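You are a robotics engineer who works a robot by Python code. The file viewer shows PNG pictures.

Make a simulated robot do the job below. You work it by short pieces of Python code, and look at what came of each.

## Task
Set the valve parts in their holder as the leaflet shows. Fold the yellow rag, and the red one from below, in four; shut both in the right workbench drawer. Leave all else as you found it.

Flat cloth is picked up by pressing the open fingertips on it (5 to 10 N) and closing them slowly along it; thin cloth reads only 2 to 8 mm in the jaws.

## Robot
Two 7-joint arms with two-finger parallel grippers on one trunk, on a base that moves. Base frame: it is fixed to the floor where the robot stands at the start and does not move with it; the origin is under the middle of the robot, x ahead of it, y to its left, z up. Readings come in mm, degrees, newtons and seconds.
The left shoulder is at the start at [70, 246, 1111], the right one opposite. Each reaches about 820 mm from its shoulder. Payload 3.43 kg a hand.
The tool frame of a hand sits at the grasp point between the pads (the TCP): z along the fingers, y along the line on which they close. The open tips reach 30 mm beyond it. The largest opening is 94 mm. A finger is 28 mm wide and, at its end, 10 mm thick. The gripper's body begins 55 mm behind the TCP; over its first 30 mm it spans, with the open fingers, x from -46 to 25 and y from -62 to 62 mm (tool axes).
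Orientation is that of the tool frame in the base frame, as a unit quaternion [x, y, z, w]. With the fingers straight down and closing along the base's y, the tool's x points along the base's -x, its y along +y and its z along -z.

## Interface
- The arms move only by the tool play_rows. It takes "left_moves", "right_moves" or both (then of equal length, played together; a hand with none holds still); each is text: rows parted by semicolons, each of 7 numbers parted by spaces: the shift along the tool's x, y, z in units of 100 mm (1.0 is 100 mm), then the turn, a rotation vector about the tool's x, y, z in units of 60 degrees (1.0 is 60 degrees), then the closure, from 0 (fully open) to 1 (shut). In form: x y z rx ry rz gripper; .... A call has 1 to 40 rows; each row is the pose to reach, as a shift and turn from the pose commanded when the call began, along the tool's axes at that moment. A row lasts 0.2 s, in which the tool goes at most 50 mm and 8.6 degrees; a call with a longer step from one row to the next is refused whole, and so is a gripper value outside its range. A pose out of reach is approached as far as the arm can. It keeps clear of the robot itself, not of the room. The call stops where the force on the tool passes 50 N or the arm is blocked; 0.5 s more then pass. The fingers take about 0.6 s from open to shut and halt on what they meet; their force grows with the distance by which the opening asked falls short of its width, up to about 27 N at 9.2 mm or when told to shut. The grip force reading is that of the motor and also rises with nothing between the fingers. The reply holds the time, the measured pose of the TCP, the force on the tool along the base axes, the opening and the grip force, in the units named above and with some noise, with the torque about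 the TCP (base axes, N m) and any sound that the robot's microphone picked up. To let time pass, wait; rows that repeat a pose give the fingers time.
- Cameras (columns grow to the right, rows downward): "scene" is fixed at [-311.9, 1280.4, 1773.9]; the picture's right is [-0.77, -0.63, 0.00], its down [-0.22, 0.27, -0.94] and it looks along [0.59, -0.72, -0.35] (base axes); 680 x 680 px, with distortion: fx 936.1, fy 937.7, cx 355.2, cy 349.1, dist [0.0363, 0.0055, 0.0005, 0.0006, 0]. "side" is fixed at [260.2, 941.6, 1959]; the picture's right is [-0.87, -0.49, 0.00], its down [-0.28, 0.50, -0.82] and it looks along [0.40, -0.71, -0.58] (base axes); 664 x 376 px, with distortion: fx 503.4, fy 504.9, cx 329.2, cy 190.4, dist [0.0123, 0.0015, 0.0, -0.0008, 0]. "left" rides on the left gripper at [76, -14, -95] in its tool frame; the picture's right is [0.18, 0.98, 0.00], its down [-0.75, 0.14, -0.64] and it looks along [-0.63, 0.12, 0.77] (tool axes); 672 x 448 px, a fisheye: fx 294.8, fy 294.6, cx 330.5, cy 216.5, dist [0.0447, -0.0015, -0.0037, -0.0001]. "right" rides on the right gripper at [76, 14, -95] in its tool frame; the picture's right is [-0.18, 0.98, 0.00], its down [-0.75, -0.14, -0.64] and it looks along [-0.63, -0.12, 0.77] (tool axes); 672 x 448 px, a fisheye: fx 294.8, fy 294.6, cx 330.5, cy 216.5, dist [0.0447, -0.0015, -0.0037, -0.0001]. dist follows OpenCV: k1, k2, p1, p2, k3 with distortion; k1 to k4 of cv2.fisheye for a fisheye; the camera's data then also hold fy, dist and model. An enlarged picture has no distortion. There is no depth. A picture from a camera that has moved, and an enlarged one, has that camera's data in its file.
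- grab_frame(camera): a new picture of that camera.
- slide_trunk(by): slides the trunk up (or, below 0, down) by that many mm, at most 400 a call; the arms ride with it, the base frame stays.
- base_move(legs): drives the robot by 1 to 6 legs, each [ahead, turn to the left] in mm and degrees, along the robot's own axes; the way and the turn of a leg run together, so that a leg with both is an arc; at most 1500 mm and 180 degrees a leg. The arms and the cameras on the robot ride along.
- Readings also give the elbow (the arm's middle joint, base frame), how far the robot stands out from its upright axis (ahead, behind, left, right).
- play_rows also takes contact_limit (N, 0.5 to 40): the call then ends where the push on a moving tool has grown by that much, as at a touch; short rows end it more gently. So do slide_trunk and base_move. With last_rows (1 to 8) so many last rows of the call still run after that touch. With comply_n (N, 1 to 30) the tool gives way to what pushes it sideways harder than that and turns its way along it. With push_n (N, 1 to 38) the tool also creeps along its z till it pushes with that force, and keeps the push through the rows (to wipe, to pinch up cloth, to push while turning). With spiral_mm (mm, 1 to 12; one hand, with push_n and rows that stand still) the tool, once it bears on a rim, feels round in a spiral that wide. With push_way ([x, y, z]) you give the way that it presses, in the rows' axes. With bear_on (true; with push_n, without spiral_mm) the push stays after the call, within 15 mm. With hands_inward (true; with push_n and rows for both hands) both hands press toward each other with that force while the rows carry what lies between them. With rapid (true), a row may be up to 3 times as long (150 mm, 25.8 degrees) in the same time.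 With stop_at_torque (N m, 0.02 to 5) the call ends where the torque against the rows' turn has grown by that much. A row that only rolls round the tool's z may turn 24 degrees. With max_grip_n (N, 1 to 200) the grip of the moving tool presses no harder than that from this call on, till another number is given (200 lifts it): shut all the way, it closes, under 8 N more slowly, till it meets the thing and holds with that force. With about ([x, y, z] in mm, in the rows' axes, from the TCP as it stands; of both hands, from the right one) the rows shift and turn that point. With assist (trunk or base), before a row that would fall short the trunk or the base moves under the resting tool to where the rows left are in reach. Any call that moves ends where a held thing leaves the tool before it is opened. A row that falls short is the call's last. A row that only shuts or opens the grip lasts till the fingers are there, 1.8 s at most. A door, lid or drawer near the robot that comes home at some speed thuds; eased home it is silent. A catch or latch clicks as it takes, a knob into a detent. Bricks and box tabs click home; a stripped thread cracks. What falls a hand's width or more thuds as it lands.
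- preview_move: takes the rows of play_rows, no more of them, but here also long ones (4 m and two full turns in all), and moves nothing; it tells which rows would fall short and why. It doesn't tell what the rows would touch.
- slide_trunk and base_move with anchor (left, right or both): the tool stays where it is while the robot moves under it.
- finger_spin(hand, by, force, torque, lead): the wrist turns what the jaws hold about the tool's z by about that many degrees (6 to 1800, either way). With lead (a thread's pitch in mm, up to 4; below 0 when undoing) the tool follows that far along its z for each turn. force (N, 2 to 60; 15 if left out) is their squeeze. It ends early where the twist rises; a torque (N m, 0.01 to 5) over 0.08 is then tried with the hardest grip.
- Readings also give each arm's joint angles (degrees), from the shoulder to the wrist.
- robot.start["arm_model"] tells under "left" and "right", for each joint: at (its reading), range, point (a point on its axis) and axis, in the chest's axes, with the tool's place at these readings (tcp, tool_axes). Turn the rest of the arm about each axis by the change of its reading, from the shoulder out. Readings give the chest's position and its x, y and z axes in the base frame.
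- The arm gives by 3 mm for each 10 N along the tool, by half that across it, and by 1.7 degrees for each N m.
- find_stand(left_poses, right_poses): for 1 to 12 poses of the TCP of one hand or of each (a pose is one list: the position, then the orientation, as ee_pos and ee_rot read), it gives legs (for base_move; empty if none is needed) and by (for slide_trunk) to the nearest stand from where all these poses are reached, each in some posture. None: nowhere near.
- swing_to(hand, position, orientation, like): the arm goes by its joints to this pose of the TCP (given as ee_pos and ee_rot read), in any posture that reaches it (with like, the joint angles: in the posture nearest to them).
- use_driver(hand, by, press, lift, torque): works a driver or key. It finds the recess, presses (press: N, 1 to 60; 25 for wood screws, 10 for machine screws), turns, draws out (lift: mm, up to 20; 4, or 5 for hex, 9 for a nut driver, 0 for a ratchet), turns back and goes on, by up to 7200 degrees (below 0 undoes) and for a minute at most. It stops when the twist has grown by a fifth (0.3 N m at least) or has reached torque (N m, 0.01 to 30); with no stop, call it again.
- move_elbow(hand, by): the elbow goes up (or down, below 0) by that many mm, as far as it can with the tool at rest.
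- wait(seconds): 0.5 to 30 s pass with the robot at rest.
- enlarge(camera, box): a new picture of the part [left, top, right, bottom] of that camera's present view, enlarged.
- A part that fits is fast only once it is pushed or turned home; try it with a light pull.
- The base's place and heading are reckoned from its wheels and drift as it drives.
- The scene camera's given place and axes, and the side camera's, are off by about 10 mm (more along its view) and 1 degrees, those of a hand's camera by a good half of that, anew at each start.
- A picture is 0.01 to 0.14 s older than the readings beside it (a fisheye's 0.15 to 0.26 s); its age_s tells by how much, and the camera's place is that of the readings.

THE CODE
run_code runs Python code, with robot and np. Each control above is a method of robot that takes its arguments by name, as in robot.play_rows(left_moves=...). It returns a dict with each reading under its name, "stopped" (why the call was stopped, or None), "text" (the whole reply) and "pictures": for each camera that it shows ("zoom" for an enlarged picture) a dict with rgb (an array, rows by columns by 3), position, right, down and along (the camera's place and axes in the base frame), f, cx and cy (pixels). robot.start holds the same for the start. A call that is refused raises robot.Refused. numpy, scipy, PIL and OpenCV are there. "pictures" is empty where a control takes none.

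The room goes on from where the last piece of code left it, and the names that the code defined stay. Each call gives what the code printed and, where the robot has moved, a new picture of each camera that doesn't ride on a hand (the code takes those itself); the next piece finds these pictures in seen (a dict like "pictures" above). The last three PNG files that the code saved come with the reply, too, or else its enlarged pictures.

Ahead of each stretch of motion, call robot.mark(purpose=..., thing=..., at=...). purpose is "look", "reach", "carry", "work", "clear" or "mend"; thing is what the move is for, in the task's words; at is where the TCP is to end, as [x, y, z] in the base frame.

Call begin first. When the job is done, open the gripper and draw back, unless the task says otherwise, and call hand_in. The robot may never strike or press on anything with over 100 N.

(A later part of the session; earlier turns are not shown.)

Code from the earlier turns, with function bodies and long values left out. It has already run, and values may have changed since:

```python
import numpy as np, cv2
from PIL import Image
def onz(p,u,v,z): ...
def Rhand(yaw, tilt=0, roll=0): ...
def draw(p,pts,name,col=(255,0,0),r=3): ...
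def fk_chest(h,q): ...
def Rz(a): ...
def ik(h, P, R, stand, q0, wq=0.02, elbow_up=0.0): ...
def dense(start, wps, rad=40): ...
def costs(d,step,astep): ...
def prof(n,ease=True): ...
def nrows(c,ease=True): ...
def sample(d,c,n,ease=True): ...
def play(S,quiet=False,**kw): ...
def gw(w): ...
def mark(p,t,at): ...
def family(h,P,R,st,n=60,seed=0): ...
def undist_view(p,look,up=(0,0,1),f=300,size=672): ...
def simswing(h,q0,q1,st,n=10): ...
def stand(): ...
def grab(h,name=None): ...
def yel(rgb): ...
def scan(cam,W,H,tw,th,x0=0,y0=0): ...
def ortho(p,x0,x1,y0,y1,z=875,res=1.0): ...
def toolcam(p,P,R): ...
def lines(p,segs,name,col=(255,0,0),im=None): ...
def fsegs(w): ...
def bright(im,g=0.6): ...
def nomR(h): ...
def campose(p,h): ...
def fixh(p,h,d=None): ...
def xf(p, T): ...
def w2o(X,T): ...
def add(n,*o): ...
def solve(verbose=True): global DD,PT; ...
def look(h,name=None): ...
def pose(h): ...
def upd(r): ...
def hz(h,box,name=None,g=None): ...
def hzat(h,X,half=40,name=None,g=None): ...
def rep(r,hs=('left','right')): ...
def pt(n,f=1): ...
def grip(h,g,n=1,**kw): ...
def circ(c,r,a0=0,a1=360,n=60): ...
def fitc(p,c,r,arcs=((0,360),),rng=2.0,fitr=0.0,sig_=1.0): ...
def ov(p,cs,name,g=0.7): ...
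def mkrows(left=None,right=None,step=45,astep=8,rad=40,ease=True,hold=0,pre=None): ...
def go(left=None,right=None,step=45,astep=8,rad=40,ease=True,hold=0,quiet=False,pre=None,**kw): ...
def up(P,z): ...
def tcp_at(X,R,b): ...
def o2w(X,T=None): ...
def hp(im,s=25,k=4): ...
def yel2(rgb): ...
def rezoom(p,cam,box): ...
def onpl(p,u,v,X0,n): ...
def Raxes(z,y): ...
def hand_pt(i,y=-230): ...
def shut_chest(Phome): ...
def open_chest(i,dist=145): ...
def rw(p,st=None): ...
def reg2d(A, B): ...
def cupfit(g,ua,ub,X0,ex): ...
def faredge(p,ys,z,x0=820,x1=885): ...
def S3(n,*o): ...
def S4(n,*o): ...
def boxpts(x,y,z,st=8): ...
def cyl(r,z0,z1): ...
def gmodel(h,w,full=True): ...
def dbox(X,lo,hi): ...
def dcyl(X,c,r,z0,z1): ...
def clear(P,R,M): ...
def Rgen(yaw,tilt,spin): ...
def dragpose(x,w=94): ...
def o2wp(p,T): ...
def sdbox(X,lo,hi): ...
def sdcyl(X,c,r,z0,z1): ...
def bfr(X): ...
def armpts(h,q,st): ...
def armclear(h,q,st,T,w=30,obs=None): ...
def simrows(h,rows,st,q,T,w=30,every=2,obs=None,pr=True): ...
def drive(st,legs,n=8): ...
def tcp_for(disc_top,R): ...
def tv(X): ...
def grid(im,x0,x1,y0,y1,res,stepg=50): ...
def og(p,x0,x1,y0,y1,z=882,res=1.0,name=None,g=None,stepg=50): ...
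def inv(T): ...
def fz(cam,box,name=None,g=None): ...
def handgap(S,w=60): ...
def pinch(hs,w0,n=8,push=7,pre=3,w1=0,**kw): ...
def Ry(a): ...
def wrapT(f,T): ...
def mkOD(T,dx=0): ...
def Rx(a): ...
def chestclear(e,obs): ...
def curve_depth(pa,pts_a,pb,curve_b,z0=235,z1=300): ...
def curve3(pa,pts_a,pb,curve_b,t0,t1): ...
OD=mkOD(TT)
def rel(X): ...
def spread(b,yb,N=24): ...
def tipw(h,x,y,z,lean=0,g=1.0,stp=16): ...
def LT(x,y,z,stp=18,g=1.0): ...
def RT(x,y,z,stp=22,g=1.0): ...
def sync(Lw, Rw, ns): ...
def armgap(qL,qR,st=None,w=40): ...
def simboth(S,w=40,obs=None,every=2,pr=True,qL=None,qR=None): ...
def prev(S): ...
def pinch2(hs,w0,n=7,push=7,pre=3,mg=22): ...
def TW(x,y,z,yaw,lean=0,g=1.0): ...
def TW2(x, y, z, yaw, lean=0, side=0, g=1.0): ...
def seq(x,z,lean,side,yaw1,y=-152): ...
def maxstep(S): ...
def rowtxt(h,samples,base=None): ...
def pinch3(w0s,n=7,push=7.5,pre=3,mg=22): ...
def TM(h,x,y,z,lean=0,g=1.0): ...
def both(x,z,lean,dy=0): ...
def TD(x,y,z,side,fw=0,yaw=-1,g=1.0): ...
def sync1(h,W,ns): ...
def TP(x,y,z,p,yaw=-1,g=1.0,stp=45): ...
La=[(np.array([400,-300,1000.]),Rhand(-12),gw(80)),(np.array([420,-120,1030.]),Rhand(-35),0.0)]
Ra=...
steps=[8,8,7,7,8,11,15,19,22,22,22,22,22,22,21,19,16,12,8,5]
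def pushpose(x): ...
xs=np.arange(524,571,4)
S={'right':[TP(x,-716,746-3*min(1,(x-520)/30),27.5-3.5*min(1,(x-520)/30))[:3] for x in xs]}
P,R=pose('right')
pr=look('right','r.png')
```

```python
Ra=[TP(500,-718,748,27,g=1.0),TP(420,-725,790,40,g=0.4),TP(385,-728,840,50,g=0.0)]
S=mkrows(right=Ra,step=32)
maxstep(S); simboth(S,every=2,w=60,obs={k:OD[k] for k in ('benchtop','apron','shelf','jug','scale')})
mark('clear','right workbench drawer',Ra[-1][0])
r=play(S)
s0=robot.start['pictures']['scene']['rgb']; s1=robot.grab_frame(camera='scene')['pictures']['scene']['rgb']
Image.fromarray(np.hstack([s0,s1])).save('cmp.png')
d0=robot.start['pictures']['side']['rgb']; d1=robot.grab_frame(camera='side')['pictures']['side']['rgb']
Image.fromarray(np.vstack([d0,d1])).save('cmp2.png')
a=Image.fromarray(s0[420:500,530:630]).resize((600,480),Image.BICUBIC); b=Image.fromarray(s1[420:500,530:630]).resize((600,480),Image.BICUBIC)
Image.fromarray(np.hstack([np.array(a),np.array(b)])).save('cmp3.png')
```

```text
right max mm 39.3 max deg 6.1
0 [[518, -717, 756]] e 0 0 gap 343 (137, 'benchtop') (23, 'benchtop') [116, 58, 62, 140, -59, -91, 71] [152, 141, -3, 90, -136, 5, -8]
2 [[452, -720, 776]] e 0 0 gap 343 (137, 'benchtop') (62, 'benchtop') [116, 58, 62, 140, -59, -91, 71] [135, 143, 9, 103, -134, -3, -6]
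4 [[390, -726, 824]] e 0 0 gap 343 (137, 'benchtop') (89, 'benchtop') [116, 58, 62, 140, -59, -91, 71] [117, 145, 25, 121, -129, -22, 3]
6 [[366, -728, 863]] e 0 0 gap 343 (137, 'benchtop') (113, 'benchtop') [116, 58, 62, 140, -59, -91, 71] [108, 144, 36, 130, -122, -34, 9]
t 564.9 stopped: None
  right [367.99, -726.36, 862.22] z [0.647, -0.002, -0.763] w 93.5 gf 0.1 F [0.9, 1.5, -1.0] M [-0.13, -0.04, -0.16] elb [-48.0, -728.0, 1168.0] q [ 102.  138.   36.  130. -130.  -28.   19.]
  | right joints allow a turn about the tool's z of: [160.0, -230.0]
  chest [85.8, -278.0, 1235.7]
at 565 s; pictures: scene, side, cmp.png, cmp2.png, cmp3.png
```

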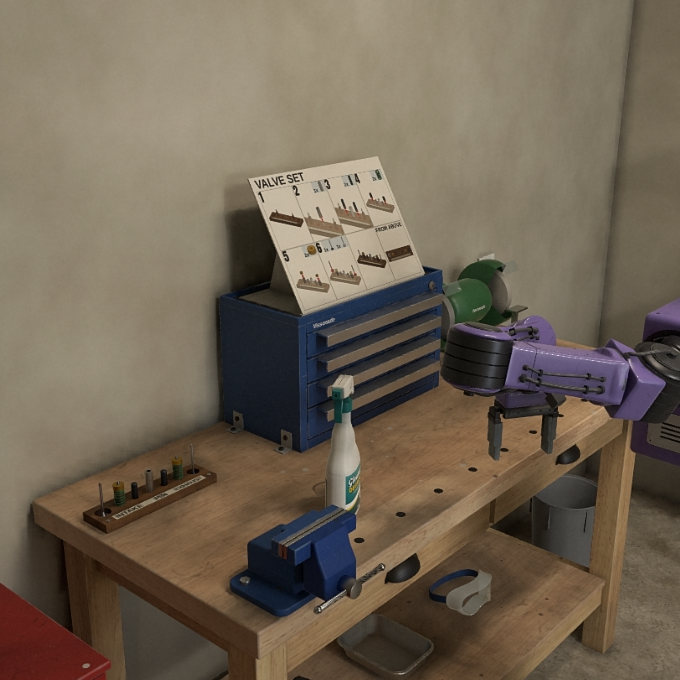

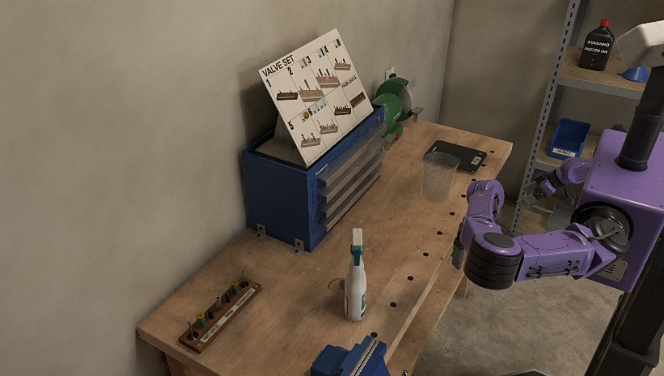

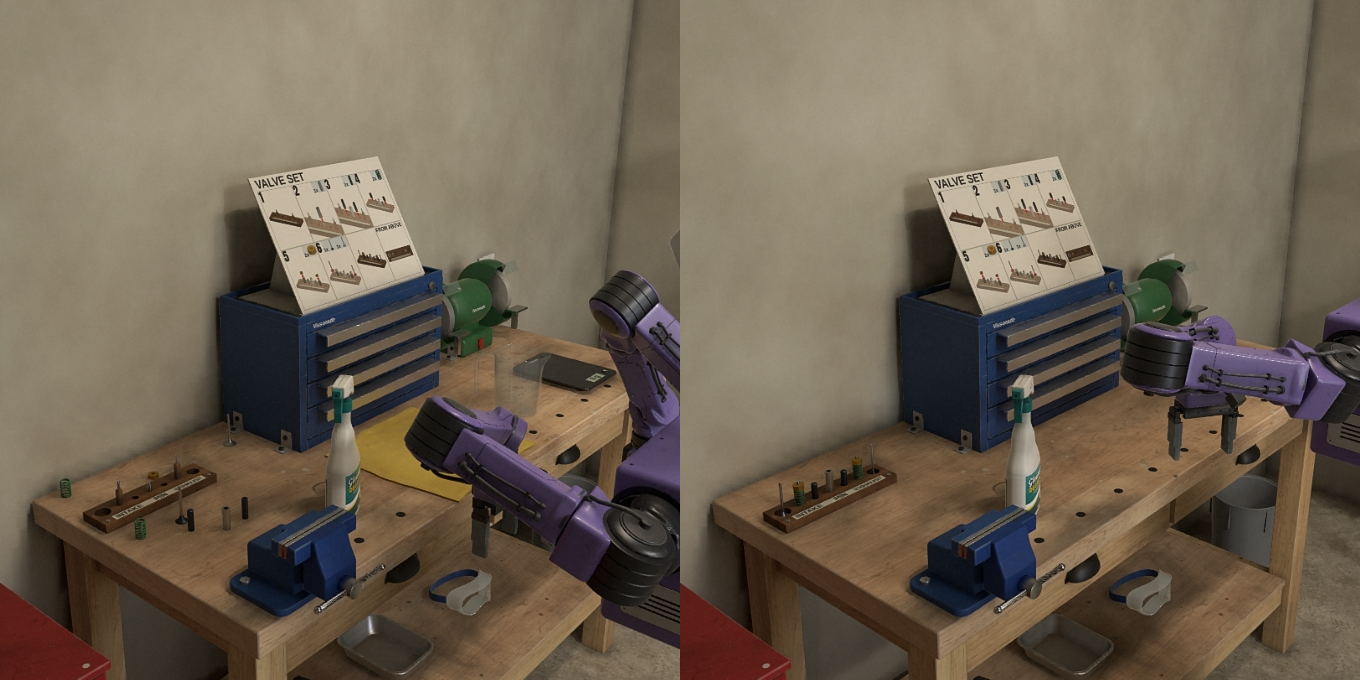

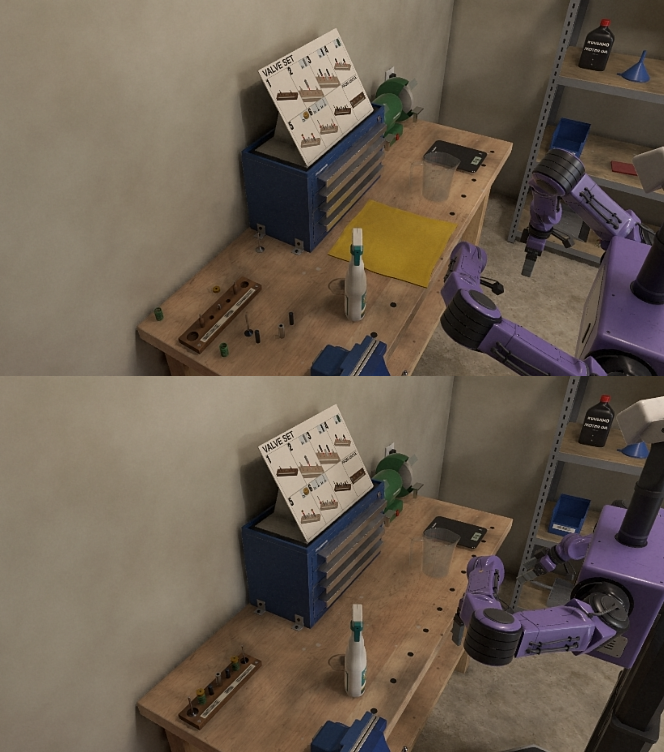

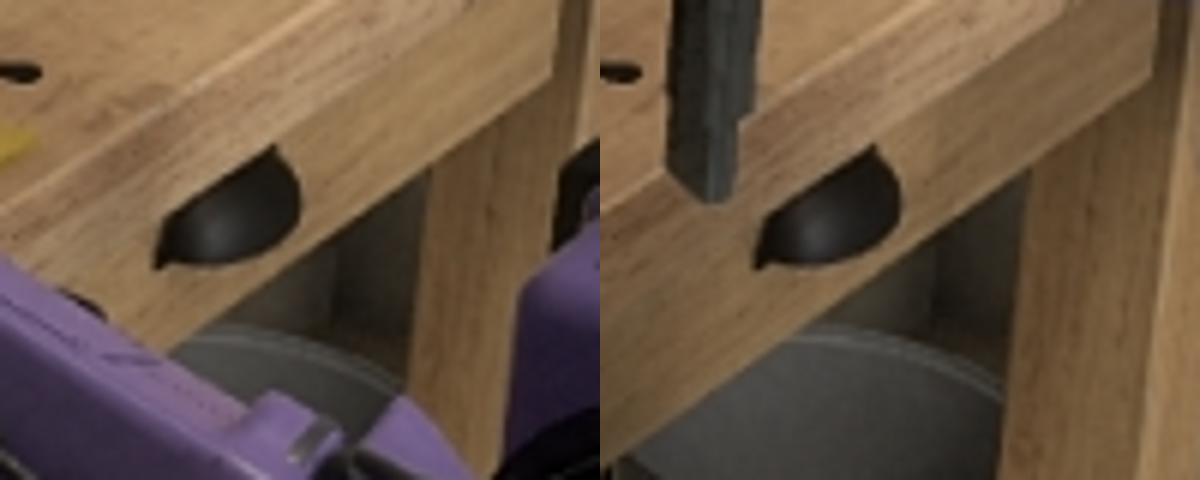

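```python
fz('scene',[75,435,225,545],'s1.png',1.0)
fz('scene',[290,215,425,300],'s2.png',1.0)
fz('scene',[290,290,450,440],'s3.png',1.0)
```

```text
at 565 s; pictures: s1.png, s2.png, s3.png
```

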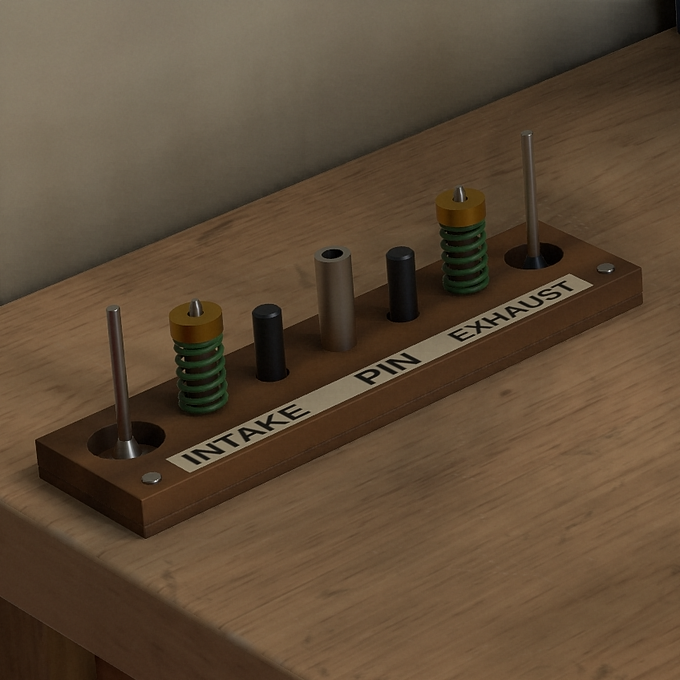

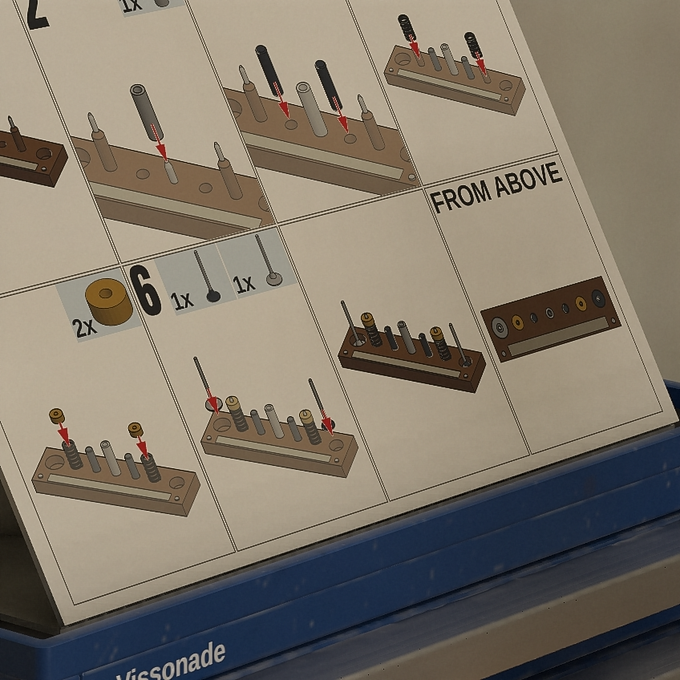

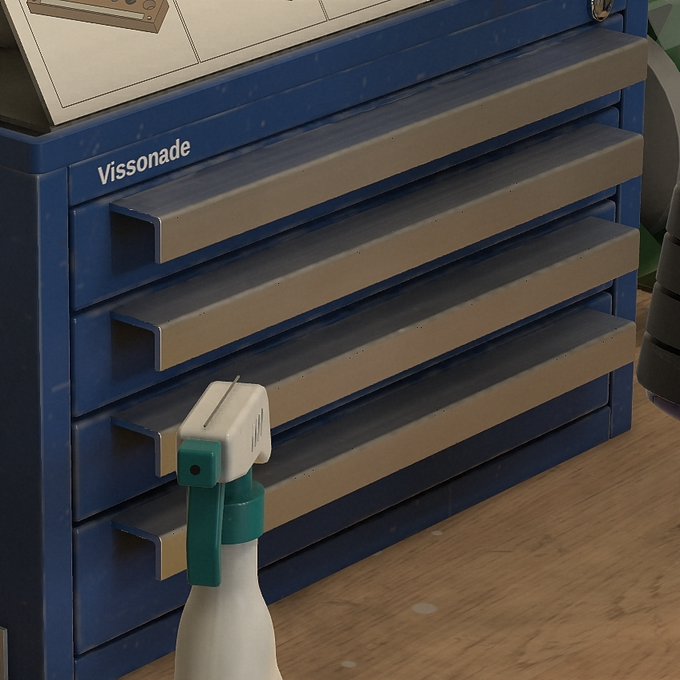

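Request:
hand_in()

```text
Handed in.
```

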